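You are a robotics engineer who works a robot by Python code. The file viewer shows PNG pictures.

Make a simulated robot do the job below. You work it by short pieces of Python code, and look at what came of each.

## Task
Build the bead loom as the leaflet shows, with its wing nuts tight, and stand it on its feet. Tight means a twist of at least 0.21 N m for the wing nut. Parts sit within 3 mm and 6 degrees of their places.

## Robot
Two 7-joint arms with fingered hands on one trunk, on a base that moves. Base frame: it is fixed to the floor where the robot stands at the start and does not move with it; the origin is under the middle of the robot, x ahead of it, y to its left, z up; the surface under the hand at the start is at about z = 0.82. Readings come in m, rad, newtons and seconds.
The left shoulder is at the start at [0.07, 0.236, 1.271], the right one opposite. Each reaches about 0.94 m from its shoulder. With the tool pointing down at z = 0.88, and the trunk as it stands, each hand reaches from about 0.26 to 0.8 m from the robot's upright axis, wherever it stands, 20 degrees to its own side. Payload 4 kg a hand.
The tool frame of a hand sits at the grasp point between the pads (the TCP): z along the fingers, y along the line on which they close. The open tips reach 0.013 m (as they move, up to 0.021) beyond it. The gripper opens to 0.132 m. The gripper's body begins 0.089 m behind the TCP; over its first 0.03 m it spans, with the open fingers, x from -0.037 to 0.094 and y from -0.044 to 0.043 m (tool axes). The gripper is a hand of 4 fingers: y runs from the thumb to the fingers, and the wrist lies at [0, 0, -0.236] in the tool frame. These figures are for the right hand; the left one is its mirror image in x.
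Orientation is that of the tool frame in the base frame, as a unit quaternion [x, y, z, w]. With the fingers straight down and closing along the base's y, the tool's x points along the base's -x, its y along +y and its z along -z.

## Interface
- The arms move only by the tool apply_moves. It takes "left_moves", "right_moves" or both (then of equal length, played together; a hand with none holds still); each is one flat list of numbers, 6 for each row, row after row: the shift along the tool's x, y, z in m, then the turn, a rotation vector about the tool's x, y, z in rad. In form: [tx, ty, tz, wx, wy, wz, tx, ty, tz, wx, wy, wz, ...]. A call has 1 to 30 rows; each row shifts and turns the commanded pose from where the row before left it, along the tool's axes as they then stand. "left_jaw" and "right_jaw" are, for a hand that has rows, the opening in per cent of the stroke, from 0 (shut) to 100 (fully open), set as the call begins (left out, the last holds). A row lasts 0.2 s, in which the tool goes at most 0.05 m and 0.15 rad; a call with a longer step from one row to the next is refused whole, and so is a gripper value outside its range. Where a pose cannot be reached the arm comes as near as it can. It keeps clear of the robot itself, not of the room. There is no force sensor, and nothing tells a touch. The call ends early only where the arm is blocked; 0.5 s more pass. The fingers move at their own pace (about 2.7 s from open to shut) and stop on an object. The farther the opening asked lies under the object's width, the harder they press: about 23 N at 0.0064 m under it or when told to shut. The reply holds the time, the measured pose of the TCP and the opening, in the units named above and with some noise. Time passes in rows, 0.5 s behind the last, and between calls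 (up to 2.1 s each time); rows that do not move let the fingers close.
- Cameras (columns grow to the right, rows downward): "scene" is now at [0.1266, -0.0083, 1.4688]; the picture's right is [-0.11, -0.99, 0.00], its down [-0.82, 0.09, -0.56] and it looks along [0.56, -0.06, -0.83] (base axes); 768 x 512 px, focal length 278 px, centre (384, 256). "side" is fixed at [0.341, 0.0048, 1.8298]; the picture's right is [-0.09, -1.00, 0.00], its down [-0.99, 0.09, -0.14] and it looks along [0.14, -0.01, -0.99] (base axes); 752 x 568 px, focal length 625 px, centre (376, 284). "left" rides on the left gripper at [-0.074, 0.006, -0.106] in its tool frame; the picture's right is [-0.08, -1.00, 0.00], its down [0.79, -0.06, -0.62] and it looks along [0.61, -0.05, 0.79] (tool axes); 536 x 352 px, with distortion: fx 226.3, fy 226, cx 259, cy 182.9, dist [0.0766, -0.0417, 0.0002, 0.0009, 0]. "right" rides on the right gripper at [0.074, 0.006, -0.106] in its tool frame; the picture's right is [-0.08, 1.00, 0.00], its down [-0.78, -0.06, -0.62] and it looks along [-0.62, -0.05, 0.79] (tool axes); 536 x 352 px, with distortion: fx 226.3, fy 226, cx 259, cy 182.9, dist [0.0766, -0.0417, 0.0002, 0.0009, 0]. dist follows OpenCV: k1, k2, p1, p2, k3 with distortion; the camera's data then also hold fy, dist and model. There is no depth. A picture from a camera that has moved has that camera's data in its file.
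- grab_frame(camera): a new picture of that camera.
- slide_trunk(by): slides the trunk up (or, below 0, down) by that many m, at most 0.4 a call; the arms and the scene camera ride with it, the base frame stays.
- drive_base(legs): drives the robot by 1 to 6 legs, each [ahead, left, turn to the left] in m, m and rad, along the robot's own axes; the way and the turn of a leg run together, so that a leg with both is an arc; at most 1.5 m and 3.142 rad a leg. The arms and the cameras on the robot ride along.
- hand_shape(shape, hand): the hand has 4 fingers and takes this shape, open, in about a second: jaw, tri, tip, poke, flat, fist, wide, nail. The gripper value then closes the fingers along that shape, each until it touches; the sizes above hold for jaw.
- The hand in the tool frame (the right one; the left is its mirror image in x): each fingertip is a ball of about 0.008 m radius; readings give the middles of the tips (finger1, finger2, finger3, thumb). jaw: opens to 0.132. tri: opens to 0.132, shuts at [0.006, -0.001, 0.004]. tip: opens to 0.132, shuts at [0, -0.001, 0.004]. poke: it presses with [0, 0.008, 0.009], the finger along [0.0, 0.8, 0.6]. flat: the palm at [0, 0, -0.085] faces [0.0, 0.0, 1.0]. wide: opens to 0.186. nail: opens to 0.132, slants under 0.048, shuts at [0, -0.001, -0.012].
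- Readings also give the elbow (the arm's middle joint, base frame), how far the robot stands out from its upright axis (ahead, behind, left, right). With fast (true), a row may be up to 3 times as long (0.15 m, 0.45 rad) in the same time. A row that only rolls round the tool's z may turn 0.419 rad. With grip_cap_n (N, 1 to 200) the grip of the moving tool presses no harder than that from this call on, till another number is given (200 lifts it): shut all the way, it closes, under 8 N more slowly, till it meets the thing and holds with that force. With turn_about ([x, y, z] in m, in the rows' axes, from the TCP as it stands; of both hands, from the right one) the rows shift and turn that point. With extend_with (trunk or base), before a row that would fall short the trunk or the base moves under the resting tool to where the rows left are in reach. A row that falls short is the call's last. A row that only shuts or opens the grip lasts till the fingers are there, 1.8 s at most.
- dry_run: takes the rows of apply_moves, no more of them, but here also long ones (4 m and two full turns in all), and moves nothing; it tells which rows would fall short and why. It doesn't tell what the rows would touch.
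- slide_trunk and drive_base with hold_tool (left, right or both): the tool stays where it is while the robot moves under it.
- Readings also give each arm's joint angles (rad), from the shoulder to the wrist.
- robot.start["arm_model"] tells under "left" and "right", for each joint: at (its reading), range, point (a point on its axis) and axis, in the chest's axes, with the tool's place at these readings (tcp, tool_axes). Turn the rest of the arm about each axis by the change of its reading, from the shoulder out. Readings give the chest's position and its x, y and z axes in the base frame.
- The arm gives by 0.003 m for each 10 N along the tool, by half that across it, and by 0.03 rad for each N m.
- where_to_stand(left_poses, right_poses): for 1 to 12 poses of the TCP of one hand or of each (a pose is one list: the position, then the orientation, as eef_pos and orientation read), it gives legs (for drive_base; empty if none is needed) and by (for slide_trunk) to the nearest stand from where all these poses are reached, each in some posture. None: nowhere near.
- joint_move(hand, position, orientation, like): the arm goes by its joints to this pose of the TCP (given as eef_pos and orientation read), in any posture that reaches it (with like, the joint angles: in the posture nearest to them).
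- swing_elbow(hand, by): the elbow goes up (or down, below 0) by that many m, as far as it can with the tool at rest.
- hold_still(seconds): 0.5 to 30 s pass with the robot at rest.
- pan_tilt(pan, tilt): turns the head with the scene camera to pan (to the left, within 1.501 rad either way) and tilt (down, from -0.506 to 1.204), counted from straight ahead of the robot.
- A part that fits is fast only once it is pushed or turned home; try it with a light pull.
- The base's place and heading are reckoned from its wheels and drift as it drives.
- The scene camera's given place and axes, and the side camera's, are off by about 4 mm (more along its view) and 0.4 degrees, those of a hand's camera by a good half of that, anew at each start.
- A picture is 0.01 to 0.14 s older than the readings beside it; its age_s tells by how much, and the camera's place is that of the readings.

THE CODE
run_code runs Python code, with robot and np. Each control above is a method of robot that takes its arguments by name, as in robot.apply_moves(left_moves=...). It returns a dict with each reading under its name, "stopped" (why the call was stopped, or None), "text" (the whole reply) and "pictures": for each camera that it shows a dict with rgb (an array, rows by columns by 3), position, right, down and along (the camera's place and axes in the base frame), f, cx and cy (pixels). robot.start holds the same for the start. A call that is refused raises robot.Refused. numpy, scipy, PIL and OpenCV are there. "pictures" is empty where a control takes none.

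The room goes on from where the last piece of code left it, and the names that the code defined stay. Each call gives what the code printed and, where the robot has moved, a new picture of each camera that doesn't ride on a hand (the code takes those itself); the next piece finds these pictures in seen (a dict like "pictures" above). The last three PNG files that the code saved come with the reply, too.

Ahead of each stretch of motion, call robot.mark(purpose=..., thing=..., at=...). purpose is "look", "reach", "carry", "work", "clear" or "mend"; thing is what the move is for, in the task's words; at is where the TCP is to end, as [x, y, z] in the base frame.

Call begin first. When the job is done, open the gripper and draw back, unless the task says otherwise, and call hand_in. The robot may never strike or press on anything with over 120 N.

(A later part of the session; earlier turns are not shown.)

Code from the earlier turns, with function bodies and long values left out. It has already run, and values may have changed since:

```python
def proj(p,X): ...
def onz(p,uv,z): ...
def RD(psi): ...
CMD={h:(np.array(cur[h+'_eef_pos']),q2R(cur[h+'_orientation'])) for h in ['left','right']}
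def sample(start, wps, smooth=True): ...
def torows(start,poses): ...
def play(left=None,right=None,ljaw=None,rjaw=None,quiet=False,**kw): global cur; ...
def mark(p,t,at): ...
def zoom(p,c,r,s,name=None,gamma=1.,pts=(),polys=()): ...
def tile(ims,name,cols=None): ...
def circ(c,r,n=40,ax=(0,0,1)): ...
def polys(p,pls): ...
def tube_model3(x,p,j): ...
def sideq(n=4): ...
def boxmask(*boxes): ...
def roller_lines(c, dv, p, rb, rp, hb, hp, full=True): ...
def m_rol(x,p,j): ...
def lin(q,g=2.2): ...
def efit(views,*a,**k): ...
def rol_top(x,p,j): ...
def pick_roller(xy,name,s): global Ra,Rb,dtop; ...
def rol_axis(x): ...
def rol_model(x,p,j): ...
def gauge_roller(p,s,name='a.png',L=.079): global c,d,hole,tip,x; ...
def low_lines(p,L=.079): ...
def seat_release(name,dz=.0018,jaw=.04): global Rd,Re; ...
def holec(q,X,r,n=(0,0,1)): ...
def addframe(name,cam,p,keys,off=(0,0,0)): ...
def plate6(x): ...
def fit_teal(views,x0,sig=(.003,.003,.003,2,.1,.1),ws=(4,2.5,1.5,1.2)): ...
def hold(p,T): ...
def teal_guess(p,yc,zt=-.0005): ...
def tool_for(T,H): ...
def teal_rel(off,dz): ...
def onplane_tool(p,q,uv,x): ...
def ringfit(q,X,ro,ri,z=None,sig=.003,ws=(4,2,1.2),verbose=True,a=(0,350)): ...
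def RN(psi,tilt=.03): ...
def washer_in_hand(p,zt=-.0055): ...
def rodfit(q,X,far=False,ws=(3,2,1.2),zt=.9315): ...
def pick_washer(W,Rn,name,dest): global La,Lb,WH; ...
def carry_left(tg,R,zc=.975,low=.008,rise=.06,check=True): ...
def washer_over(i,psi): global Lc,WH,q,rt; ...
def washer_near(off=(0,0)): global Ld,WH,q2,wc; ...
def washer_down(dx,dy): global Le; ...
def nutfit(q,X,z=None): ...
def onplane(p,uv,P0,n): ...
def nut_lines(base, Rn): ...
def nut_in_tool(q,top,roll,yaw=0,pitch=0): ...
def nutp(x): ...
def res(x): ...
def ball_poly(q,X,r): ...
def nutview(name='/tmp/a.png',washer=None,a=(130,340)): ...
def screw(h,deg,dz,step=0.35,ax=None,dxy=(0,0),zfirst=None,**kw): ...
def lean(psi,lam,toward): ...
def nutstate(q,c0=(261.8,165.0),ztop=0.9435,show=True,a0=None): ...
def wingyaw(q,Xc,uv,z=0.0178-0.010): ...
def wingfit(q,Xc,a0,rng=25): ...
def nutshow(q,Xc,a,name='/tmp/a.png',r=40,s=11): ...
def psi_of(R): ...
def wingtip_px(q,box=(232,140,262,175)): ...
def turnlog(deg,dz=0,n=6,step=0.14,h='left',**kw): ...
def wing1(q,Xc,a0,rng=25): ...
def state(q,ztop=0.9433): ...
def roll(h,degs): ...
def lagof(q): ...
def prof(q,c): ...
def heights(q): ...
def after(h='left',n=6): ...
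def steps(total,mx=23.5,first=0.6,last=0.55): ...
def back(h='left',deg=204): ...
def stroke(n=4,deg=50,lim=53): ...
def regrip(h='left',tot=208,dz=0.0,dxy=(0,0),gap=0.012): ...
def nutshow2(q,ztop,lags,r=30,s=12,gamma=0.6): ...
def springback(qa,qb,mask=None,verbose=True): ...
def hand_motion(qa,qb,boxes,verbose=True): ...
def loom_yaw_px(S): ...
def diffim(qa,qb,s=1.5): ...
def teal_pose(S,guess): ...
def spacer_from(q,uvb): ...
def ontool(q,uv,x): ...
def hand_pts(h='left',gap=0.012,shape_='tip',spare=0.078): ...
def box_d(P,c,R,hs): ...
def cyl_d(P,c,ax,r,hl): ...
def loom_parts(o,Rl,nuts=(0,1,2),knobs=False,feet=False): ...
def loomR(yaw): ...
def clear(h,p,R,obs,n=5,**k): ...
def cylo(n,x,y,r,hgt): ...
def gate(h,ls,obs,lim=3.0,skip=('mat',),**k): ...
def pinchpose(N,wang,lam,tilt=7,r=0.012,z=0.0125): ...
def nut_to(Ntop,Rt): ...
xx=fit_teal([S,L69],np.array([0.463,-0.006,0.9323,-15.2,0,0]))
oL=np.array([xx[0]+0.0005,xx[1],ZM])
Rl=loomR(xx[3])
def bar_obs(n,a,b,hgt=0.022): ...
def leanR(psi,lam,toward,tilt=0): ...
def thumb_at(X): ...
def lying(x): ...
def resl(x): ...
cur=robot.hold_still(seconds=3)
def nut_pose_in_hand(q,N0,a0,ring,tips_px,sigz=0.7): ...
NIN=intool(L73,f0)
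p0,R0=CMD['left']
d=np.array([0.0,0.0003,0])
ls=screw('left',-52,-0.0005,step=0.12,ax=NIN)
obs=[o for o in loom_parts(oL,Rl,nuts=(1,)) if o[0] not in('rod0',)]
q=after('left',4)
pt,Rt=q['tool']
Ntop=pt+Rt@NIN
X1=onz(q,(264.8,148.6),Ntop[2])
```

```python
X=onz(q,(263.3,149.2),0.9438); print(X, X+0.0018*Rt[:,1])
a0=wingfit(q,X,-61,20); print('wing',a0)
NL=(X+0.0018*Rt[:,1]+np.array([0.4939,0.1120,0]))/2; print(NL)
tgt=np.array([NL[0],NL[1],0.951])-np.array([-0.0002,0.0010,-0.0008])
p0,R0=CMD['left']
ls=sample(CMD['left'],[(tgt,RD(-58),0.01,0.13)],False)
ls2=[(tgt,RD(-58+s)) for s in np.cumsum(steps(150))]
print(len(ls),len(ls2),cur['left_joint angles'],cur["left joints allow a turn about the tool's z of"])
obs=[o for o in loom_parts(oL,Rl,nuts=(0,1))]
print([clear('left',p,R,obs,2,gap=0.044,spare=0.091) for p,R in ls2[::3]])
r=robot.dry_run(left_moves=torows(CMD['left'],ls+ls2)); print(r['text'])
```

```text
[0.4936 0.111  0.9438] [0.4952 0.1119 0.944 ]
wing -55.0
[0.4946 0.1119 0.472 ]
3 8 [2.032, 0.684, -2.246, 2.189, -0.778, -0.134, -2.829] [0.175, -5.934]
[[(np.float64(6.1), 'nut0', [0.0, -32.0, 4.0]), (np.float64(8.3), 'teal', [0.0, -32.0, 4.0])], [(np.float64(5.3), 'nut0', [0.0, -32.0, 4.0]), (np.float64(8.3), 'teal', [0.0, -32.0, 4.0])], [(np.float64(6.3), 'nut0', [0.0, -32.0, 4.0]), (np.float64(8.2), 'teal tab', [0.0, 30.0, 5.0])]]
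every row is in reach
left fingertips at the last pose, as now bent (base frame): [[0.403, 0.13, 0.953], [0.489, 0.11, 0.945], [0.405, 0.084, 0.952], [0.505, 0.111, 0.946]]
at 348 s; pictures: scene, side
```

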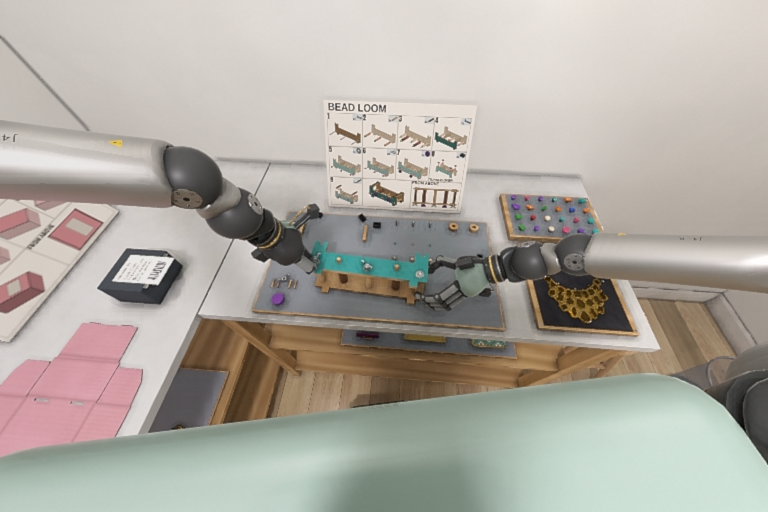

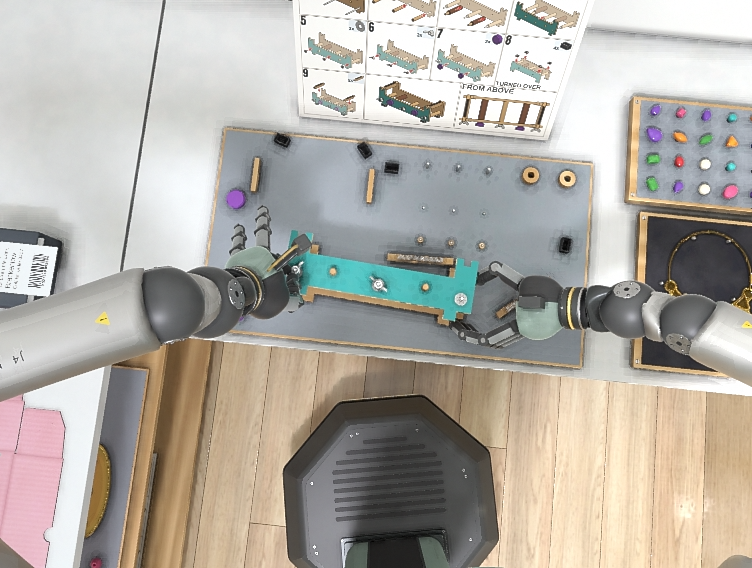

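```python
mark('work','wing nut on the left rod: screw down',tgt)
ls=[CMD['left']]+ls
ls2=[(tgt,RD(-58+s)) for s in np.cumsum(steps(134))]
play(left=ls+ls2,ljaw=0.044,quiet=True,grip_cap_n=200)
q=after('left',4)
print(cur['left_joint angles'],cur["left joints allow a turn about the tool's z of"], q['tips'])
Xc,T,c=nutstate(q,tuple(proj(q,[NL[0],NL[1],0.944])),0.944)
a=wingfit(q,Xc,125,25); print('wing',a)
zoom(q,(260,160),45,9,'/tmp/a.png',gamma=0.7,pts=[c])
```

```text
psi cmd 76.0 rot err [-0.5  1.3  6.7] pos err [ 0.1  0.8 -2. ] tips [ -0.1  30.2   4.8  -0.1 -31.5   4.2]
[1.883, 0.443, -2.009, 1.871, -1.201, 0.182, -0.41] [2.793, -3.491] [[-0.0232  0.0956 -0.0065]
 [-0.0001  0.0302  0.0048]
 [ 0.0227  0.1018 -0.0119]
 [-0.0001 -0.0315  0.0042]]
ring px [261.72 165.49] r 9.49 world [0.4959 0.1111 0.944 ] tool mm [ 0.35 -1.22  5.82] | hand rot err mrad [-0.5  1.3  6.7] pos err [ 0.1  0.8 -2. ] tips [ -0.1  30.2   4.8  -0.1 -31.5   4.2]
wing 125.5
at 353 s; pictures: scene, side, a.png
```

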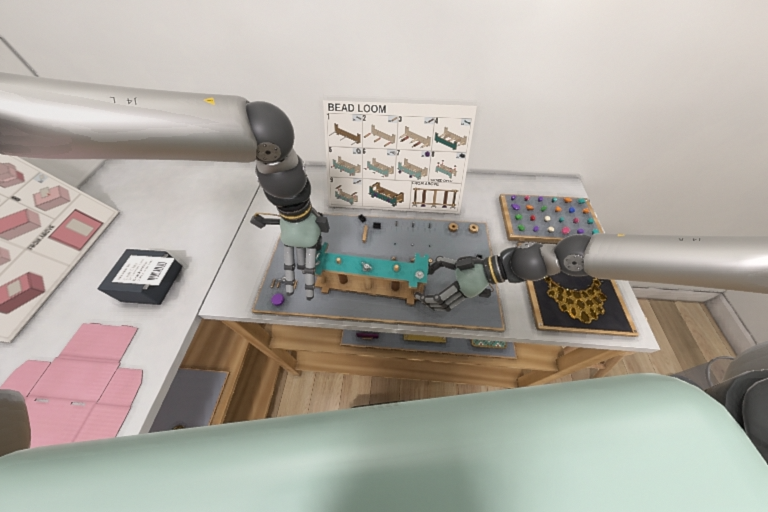

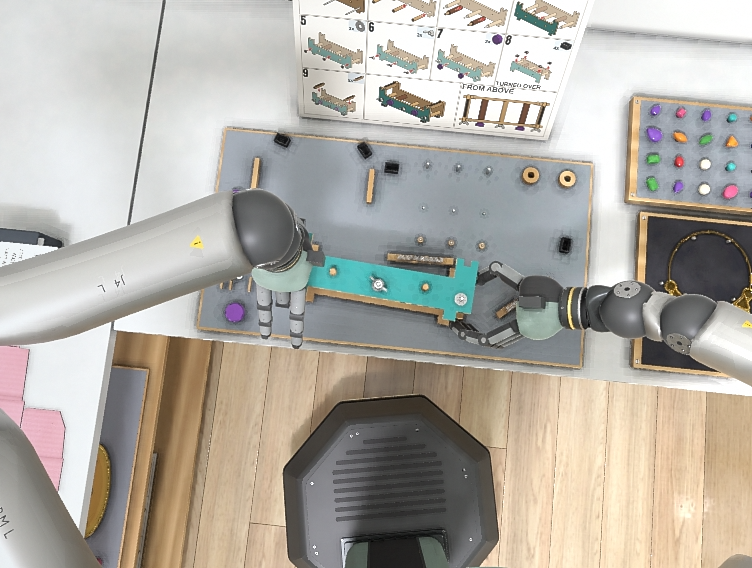

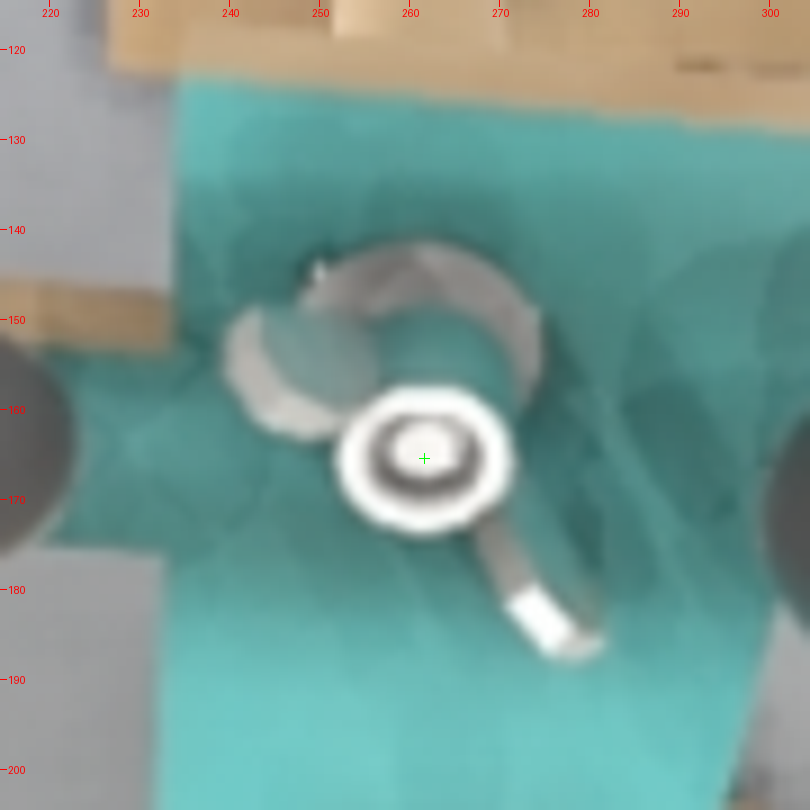

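```python
pt,Rt=q['tool']; dxy=(Rt@np.array([0.00035,0.00058,0]))[:2]
AX=np.zeros(3)
play(left=screw('left',24,0.0008,0.145,dxy=dxy),ljaw=0.013,quiet=True)
ims=[]
def chk(zt):
    q=after('left',4); Xc,T,c=nutstate(q,(261.5,163.5),zt,show=False); ps=psi_of(q['tool'][1]); a=wing1(q,Xc,ps+52,30)
    print('  nut',Xc,'tool',(T*1e3).round(1),'psi',round(ps,1),'wing',round(a,1),'lag',round(a-ps,1),'gap',round((q['tips'][1][1]-q['tips'][3][1])*1e3-16.8,1)); heights(q)
    ims.append(zoom(q,(260,160),36,7,gamma=0.7)); return q,T,a-ps
play(left=roll('left',steps(-180)),quiet=True); q,T,lag=chk(0.9437)
print(cur["left joints allow a turn about the tool's z of"])
tile(ims,'/tmp/a.png')
```

```text
psi cmd -80.0 rot err [6.  4.5 3.1] pos err [-0.4  0.4 -1.4] tips [  0.   15.5   6.1  -0.3 -15.7   4.2]
  nut [0.493  0.1111 0.9437] tool [-0.  -0.7  7.5] psi -79.8 wing -27.8 lag 52.0 gap 14.4
psi -80 c [260.8 163.4] washer edge -23.0 hub base -17.0 rod top -3.0 2.2 -0.4
[0.0, -6.109]
at 356 s; pictures: scene, side, a.png
```

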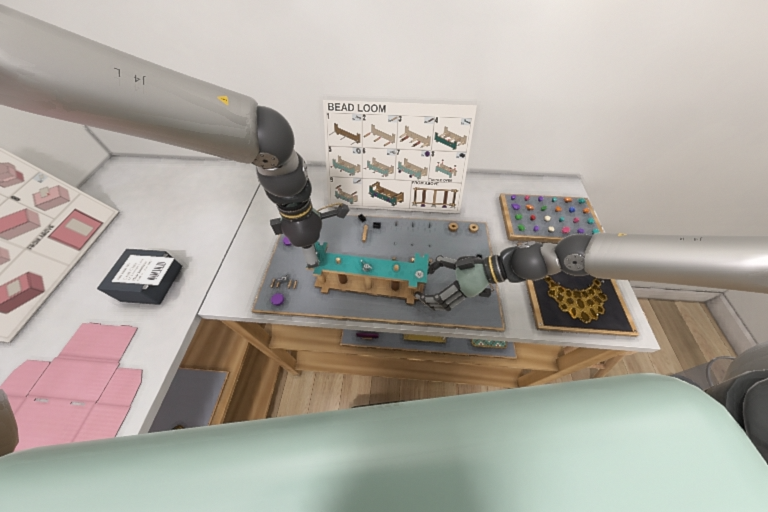

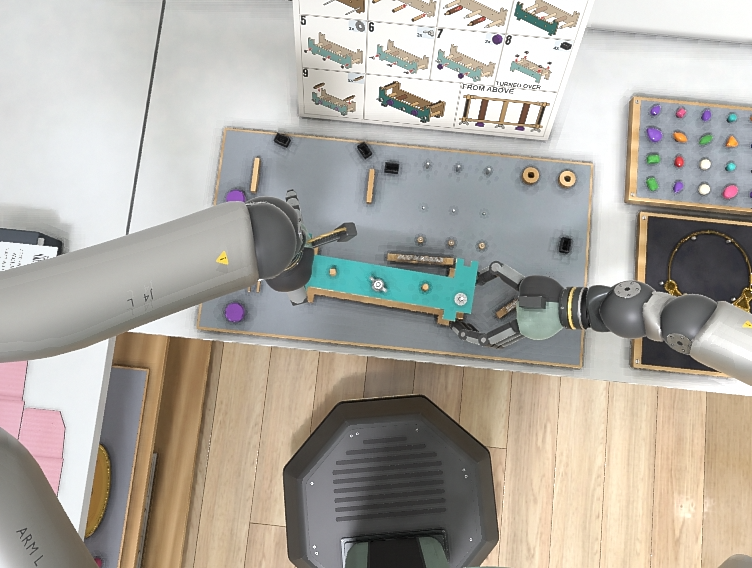

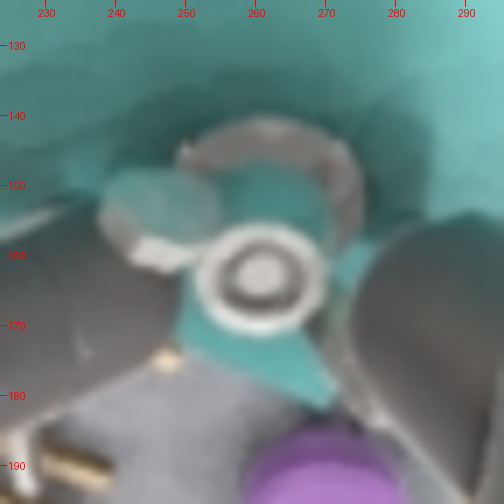

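```python
ims=[]
zt=0.9437
for k in range(3):
    ps=psi_of(CMD['left'][1])
    regrip('left',124-ps,dz=-0.0004,gap=0.013)
    play(left=roll('left',steps(-201)),quiet=True); zt-=0.0005
    q,T,lag=chk(zt)
    if abs(lag-51)>8 or np.hypot(T[0],T[1]+0.0012)>0.002: print('check'); break
tile(ims,'/tmp/a.png')
```

```text
psi cmd -77.0 rot err [6.2 4.7 0.6] pos err [-0.5  1.3 -1.1] tips [  0.1  14.5   4.7  -0.3 -15.8   4.4]
  nut [0.4923 0.1121 0.9432] tool [ 0.3 -1.2  7.9] psi -77.0 wing -26.5 lag 50.5 gap 13.5
psi -77 c [261.67 163.46] washer edge -22.7 hub base -16.9 rod top -2.8 2.7 -0.05
  psi cmd -77.0 rot err [5.9 0.6 4.6] pos err [-0.2  1.1 -1.6] tips [ -0.4  14.2   4.9   0.  -15.8   3.5]
  nut [0.4932 0.1115 0.9427] tool [-0.2 -0.8  7.5] psi -76.7 wing -25.7 lag 51.0 gap 13.2
psi -77 c [261.01 163.04] washer edge -22.3 hub base -16.7 rod top -2.5 3.0 0.25
  psi cmd -77.0 rot err [4.7 4.  3. ] pos err [ 0.1  0.4 -1.6] tips [ -0.1  14.5   5.4   0.4 -17.    3.8]
  nut [0.493  0.111  0.9422] tool [ 0.1 -1.2  7.6] psi -76.8 wing -25.3 lag 51.5 gap 14.7
psi -77 c [261.67 163.44] washer edge -21.8 hub base -16.8 rod top -1.9 3.4 0.75
at 373 s; pictures: scene, side, a.png
```

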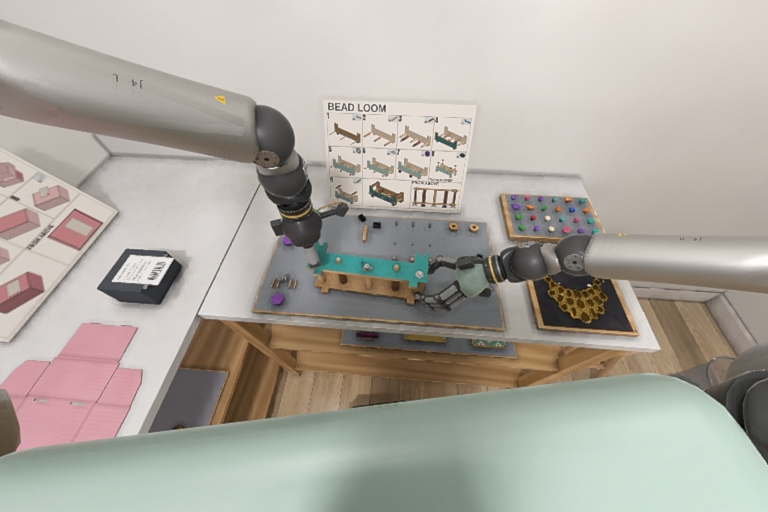

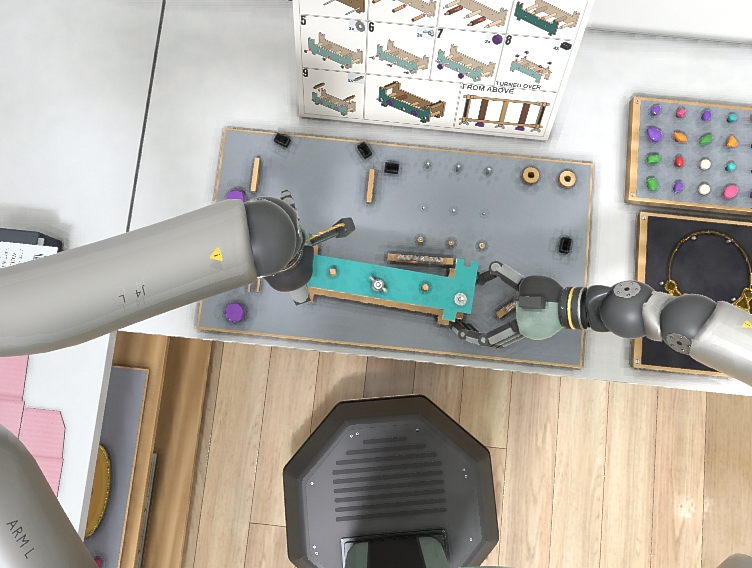

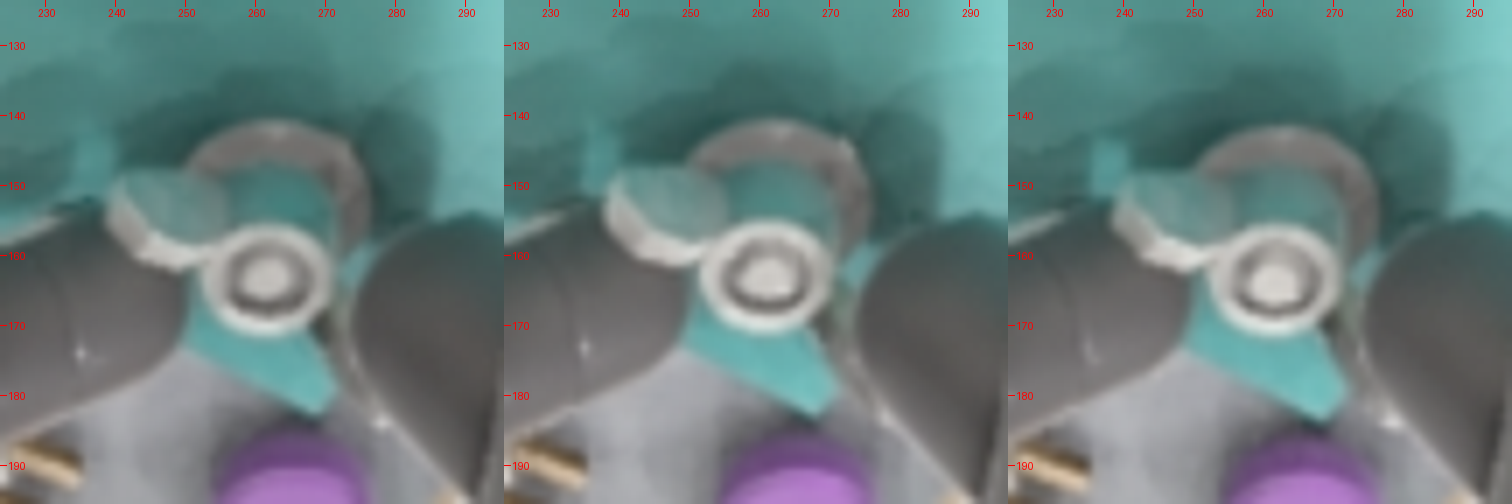

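```python
ims=[]
for k in range(3):
    ps=psi_of(CMD['left'][1])
    regrip('left',124-ps,dz=-0.0004,gap=0.013)
    play(left=roll('left',steps(-201)),quiet=True); zt-=0.0005
    q,T,lag=chk(zt)
    if abs(lag-51)>8 or np.hypot(T[0],T[1]+0.0012)>0.002: print('check'); break
tile(ims,'/tmp/a.png'); print(CMD['left'][0])
```

```text
psi cmd -77.0 rot err [5.  7.8 4.5] pos err [-0.5  0.3 -1.3] tips [ -0.2  15.1   4.8   0.4 -16.9   3.6]
  nut [0.4922 0.1111 0.9417] tool [ 0.4 -1.3  8. ] psi -76.7 wing -24.2 lag 52.5 gap 15.2
psi -77 c [261.84 163.4 ] washer edge -21.6 hub base -16.9 rod top -1.6 3.5 0.95
  psi cmd -77.0 rot err [7.8 4.3 7.3] pos err [-0.2  1.  -1.2] tips [  0.2  14.6   4.8   0.  -17.1   3.1]
  nut [0.4936 0.1117 0.9412] tool [ 0.  -0.4  8.2] psi -76.6 wing -25.6 lag 51.0 gap 14.9
psi -77 c [260.28 162.6 ] washer edge -21.1 hub base -17.2 rod top -1.6 3.5 0.95
  psi cmd -77.0 rot err [6.8 3.6 6.6] pos err [-0.4  1.5 -1.3] tips [  0.2  15.8   5.3  -0.1 -16.    2.9]
  nut [0.4932 0.112  0.9407] tool [-0.1 -0.5  8.2] psi -76.6 wing -25.6 lag 51.0 gap 15.0
psi -77 c [260.53 162.43] washer edge -20.8 hub base -17.2 rod top -3.2 3.5 0.15
[0.4941 0.1107 0.9502]
at 391 s; pictures: scene, side, a.png
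```

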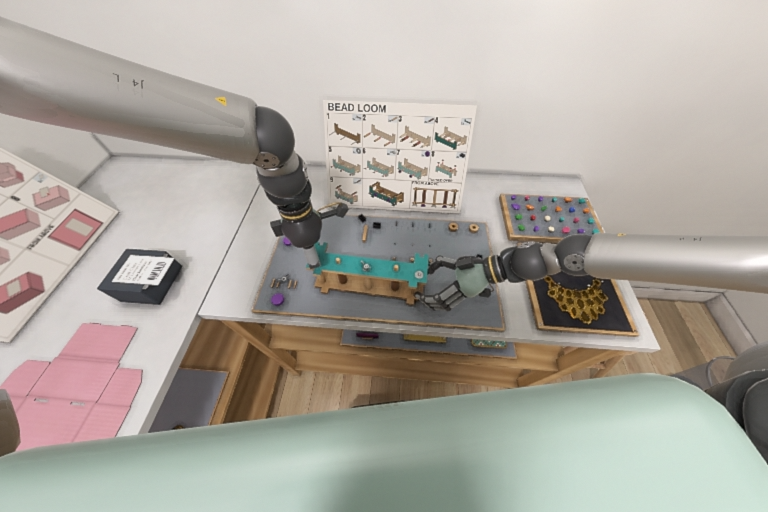

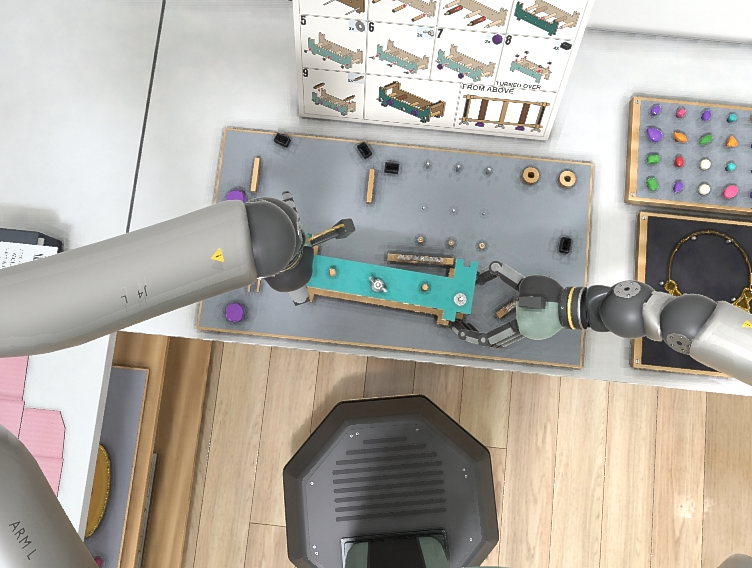

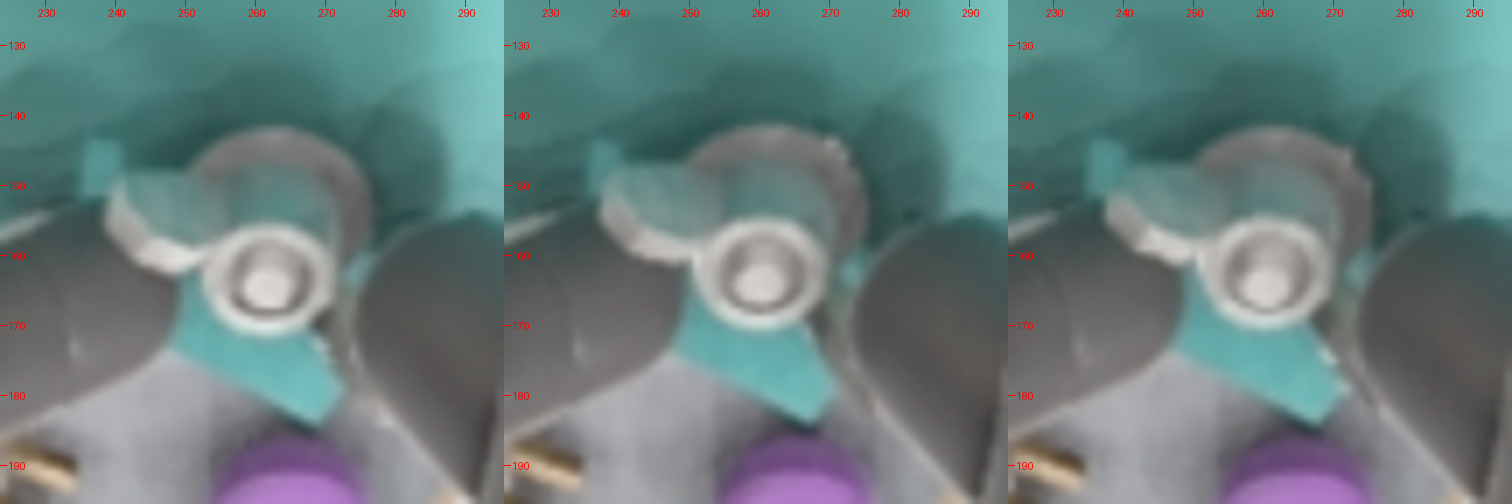

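```python
ims=[]
ps=psi_of(CMD['left'][1])
regrip('left',124-ps,dz=-0.0006,gap=0.013)
play(left=roll('left',steps(-201)),quiet=True); zt=0.9403
q,T,lag=chk(zt)
ims.append(nutshow2(q,zt,[51,61],r=36,s=12))
tile(ims,'/tmp/a.png'); s=sideq(); xx=fit_teal([s],xx); print(xx)
```

```text
psi cmd -77.0 rot err [6.7 3.5 3.9] pos err [-0.3  0.4 -1.1] tips [ -0.1  14.8   5.2   0.1 -16.1   5.3]
  nut [0.4931 0.1113 0.9403] tool [ 0.3 -0.6  8.2] psi -76.8 wing -25.8 lag 51.0 gap 14.1
psi -77 c [260.54 163.05] washer edge -20.5 hub base -18.1 rod top -2.9 1.9 -0.5
efit [  0.4643  -0.0062   0.9281 -14.9262   0.0335  -0.0189] sd [ 0.13  0.19  0.93 85.6  16.59 10.04] rms px 0.36
[  0.4643  -0.0062   0.9281 -14.9262   0.0335  -0.0189]
at 397 s; pictures: scene, side, a.png
```

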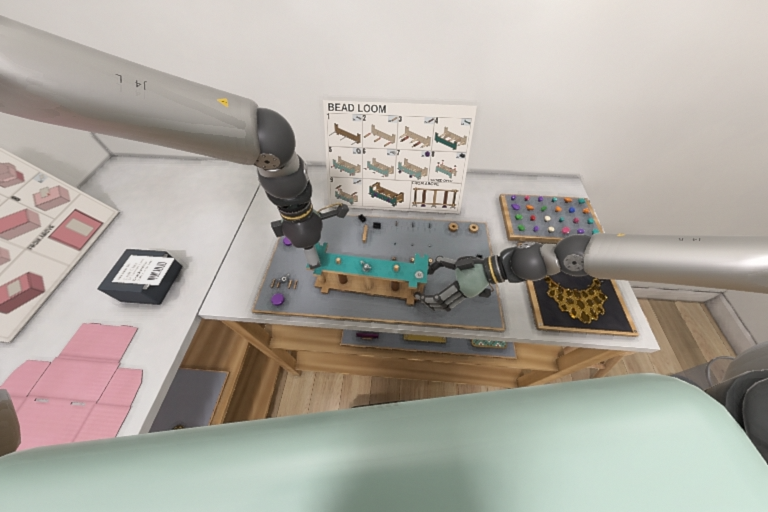

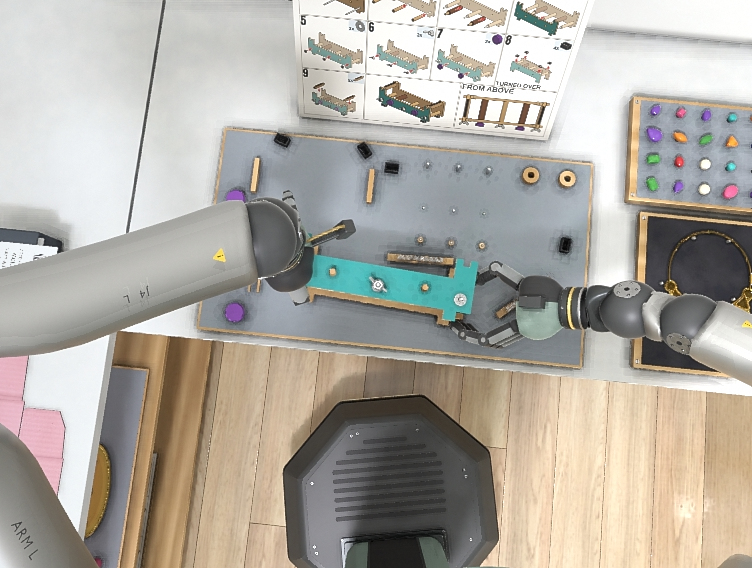

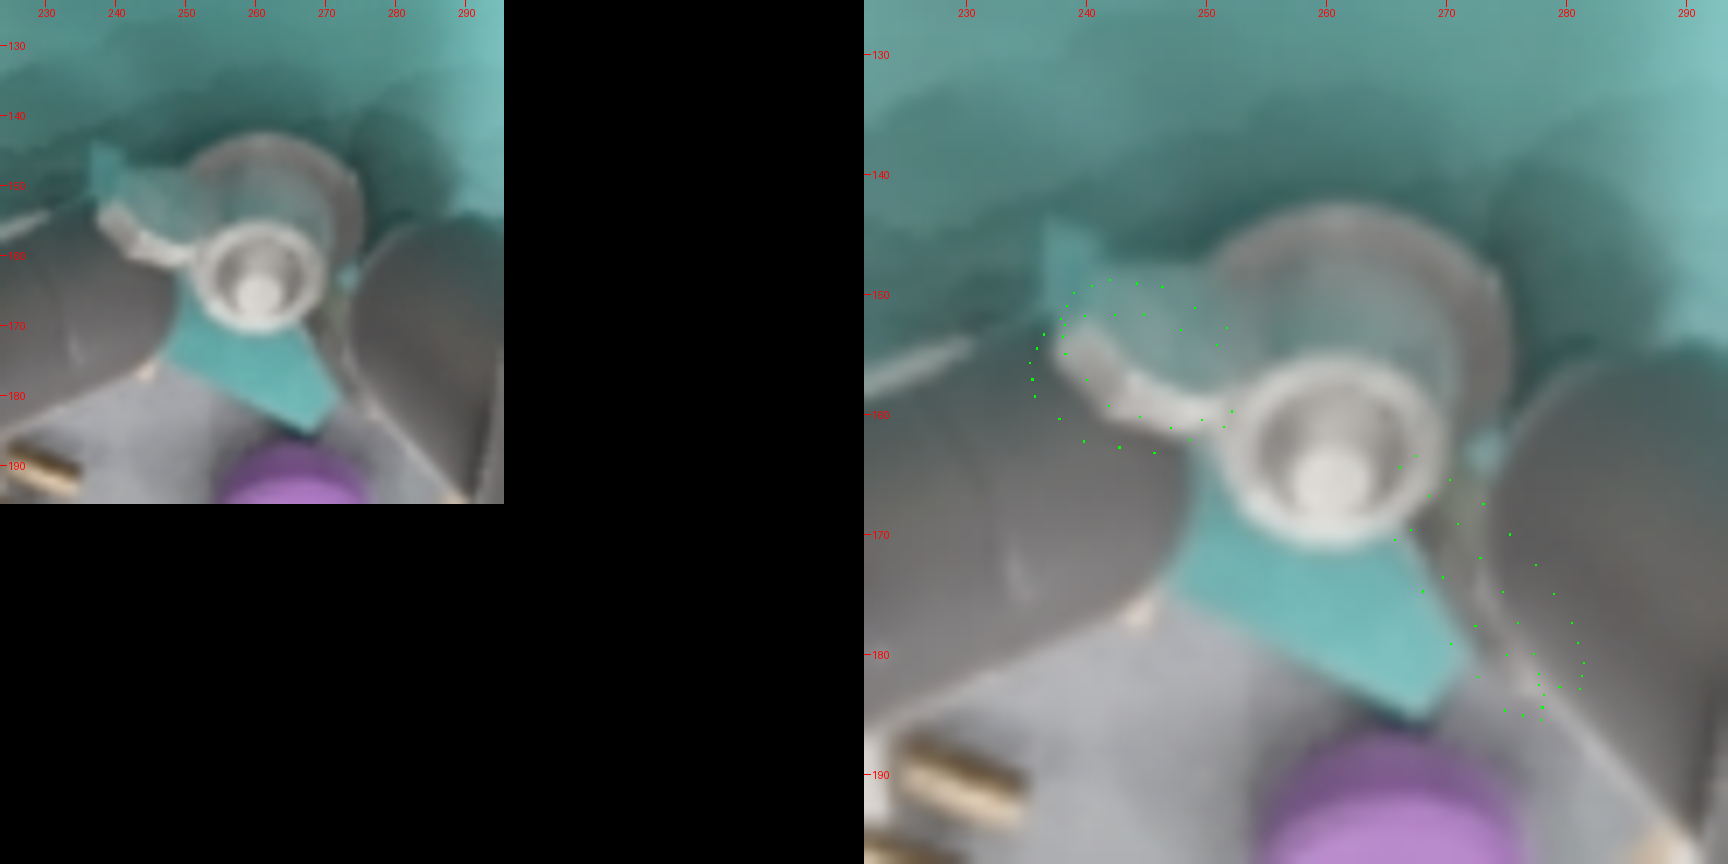

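```python
mark('work','wing nut on the left rod: tighten',CMD['left'][0])
ims=[]
ps=psi_of(CMD['left'][1])
regrip('left',124-ps,dz=-0.0002,gap=0.013)
play(left=roll('left',steps(-74)),quiet=True)
q,T,lag=chk(zt)
s=sideq(); xx=fit_teal([s],xx)
nutshow2(q,zt,[51,61],r=36,s=12).save('/tmp/a.png')
```

```text
psi cmd 50.0 rot err [ 7.8  5.7 10.9] pos err [-0.4  1.  -1.4] tips [  0.1  17.    5.9  -0.7 -19.2   3.4]
  nut [0.4954 0.1101 0.9403] tool [ 0.2 -2.5  7.7] psi 50.6 wing 116.6 lag 66.0 gap 19.4
psi 51 c [263.76 163.55] washer edge -20.0 hub base -17.4 rod top -4.6 3.5 -0.55
efit [  0.4637  -0.0063   0.9286 -15.2125   0.0287  -0.0553] sd [ 0.11  0.16  0.75 83.84 15.25  8.79] rms px 0.43
at 401 s; pictures: scene, side, a.png
```

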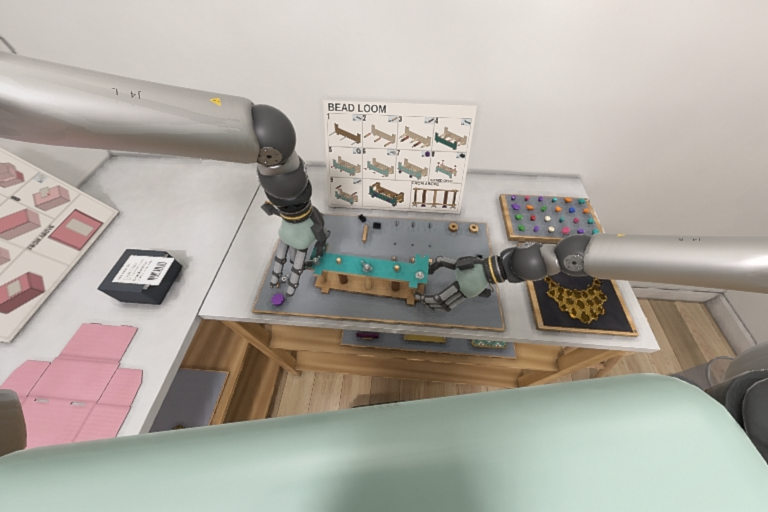

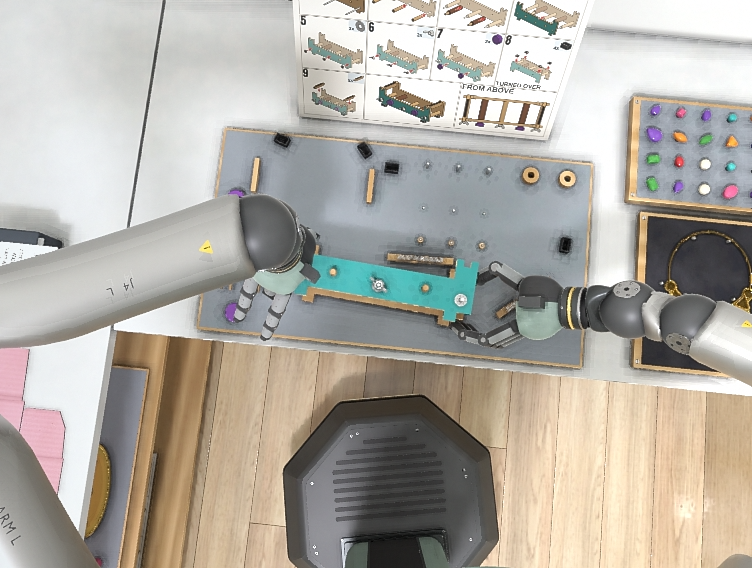

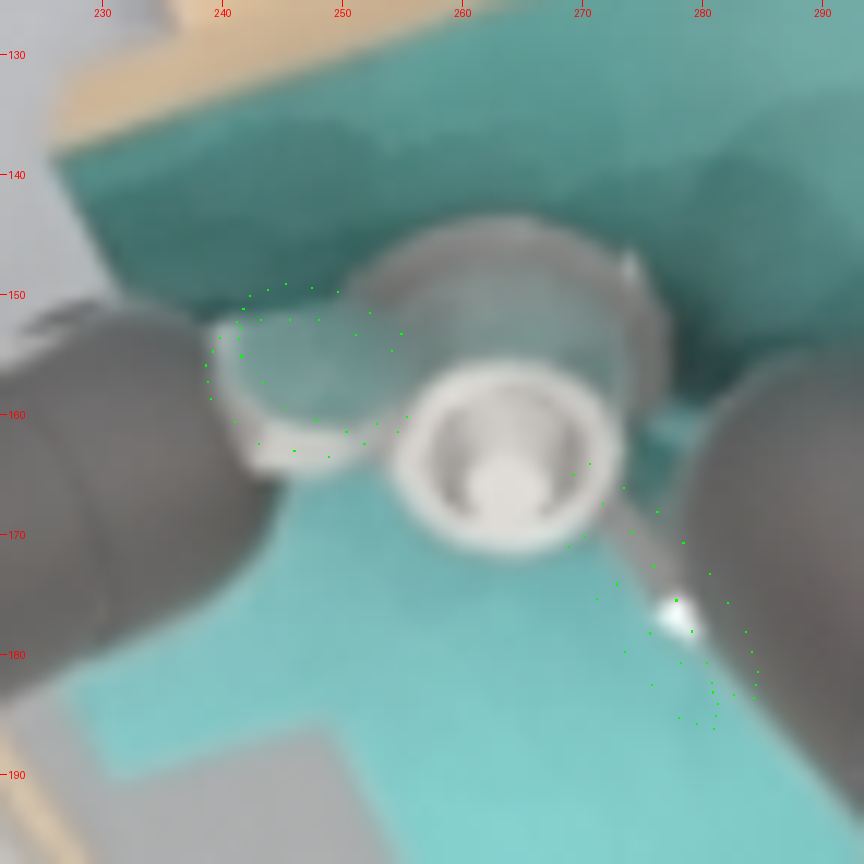

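```python
play(left=[CMD['left']]+roll('left',[-4,-5,-4]),ljaw=0.009,quiet=True)
q,T,lag=chk(zt)
s=sideq(); xx=fit_teal([s],xx)
nutshow2(q,zt,[61,71],r=36,s=12).save('/tmp/a.png')
```

```text
psi cmd 37.0 rot err [ 3.6  5.9 13. ] pos err [ 0.7  1.3 -0.7] tips [ 0.1  7.5  2.6 -0.3 -9.9  1.9]
  nut [0.4942 0.1106 0.9403] tool [ 1.3 -0.8  8.3] psi 37.7 wing 67.7 lag 30.0 gap 0.6
psi 38 c [260.88 164.34] washer edge -20.8 hub base -18.8 rod top -4.6 3.5 -0.55
efit [  0.4648  -0.0069   0.929  -16.4228  -0.0258  -0.0809] sd [ 0.12  0.17  0.9  87.79 12.16  7.81] rms px 0.44
at 403 s; pictures: scene, side, a.png
```

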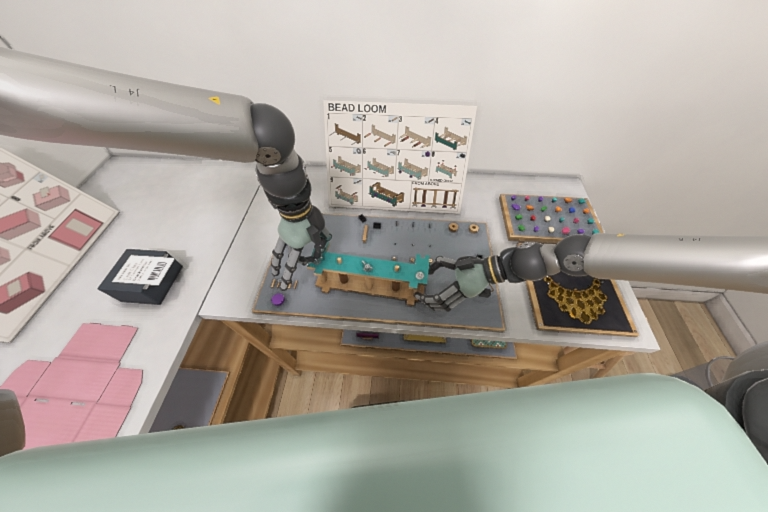

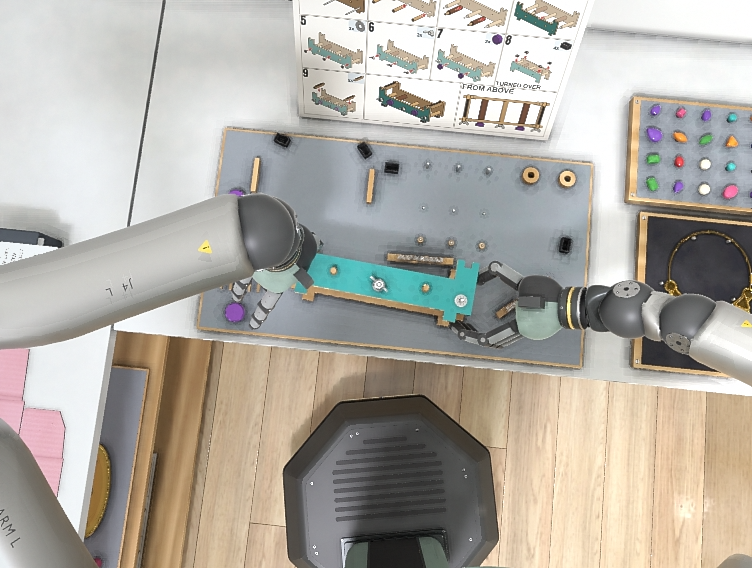

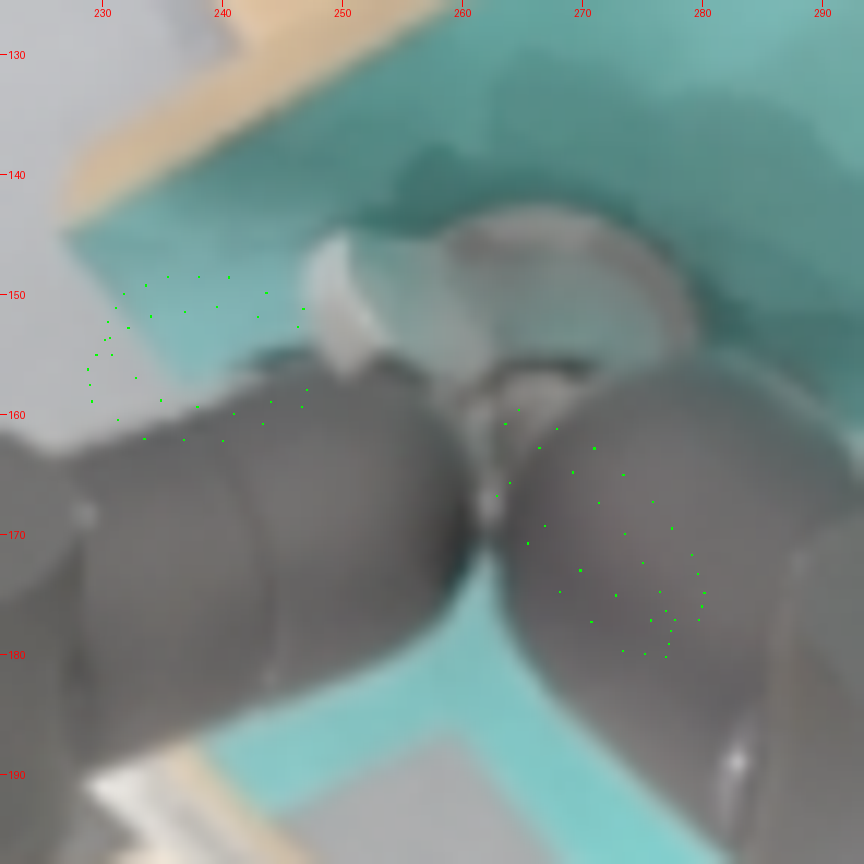

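```python
play(left=[CMD['left']]*2+roll('left',[5,6,5]),ljaw=0.036,quiet=True)
q=after('left',6); Xc,T,c=nutstate(q,(266,163.5),zt); a=wingfit(q,Xc,78,25); print('wing',a)
s=sideq(); xx=fit_teal([s],xx)
nutshow(q,Xc,a,None,s=12).save('/tmp/a.png')
```

```text
psi cmd 53.0 rot err [3.9 3.7 6.7] pos err [ 0.2  1.2 -1.3] tips [ -0.3  26.    5.1  -0.6 -27.6   3.6]
ring px [265.2  164.77] r 9.32 world [0.4964 0.1091 0.9403] tool mm [ 1.08 -3.4   7.83] | hand rot err mrad [3.9 3.7 6.7] pos err [ 0.2  1.2 -1.3] tips [ -0.3  26.    5.1  -0.6 -27.6   3.6]
wing 84.5
efit [  0.4644  -0.0072   0.9297 -16.6428  -0.0542  -0.1212] sd [ 0.14  0.16  1.03 83.73 10.14  6.71] rms px 0.42
at 405 s; pictures: scene, side, a.png
```

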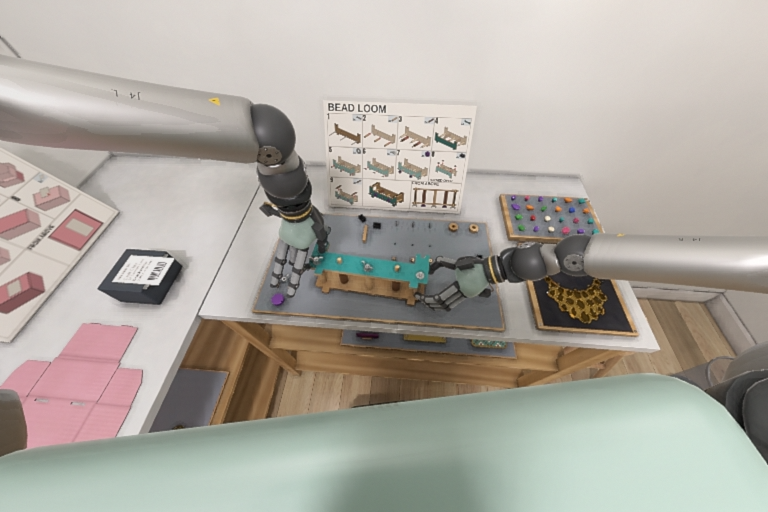

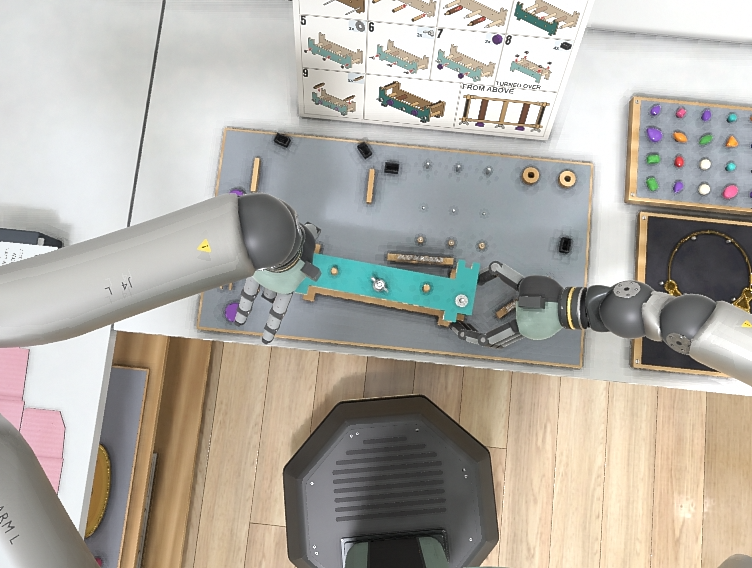

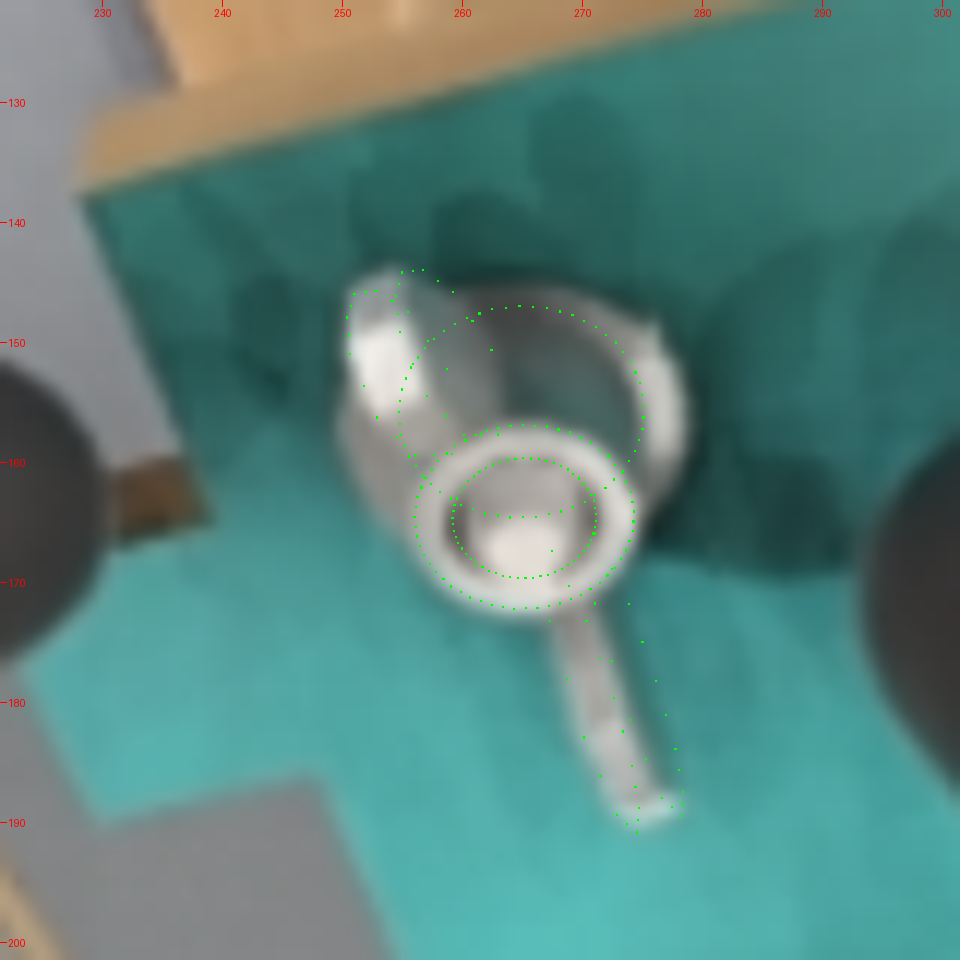

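```python
print(cur['t'],psi_of(CMD['left'][1]),CMD['left'][0])
pt,Rt=q['tool']; dxy=(Rt@np.array([0.0009,-0.0018,0]))[:2]
play(left=screw('left',0.01,-0.0015,0.145,dxy=dxy)*2,ljaw=0.013,quiet=True)
q0=after('left',4)
play(left=roll('left',[-9,-11,-8,-5]),quiet=True)
ims=[]
q,T,lag=chk(zt)
s=sideq(); xx=fit_teal([s],xx)
tile([zoom(q0,(258,162),36,12,gamma=0.6),nutshow2(q,zt,[61,71],r=36,s=12)],'/tmp/a.png')
```

```text
405.3 53.000000000000085 [0.4941 0.1107 0.9494]
  psi cmd 53.0 rot err [4.1 5.  4.4] pos err [-0.4  1.2 -1.5] tips [ -0.1  13.4   3.4  -0.6 -18.2   3. ]
  psi cmd 20.0 rot err [ 3.8  6.  11.7] pos err [ 0.4  0.7 -1.3] tips [  0.3  16.6   5.1  -0.6 -17.1   3.7]
  nut [0.4959 0.1085 0.9403] tool [-0.1 -1.2  6.3] psi 20.7 wing 79.7 lag 59.0 gap 16.9
psi 21 c [261.74 164.38] washer edge -19.8 hub base -17.1 rod top -3.6 2.4 -0.6
efit [  0.4634  -0.0069   0.9318 -15.9073  -0.0244  -0.084 ] sd [ 0.12  0.18  0.95 90.52 12.51  8.32] rms px 0.42
at 407 s; pictures: scene, side, a.png
```

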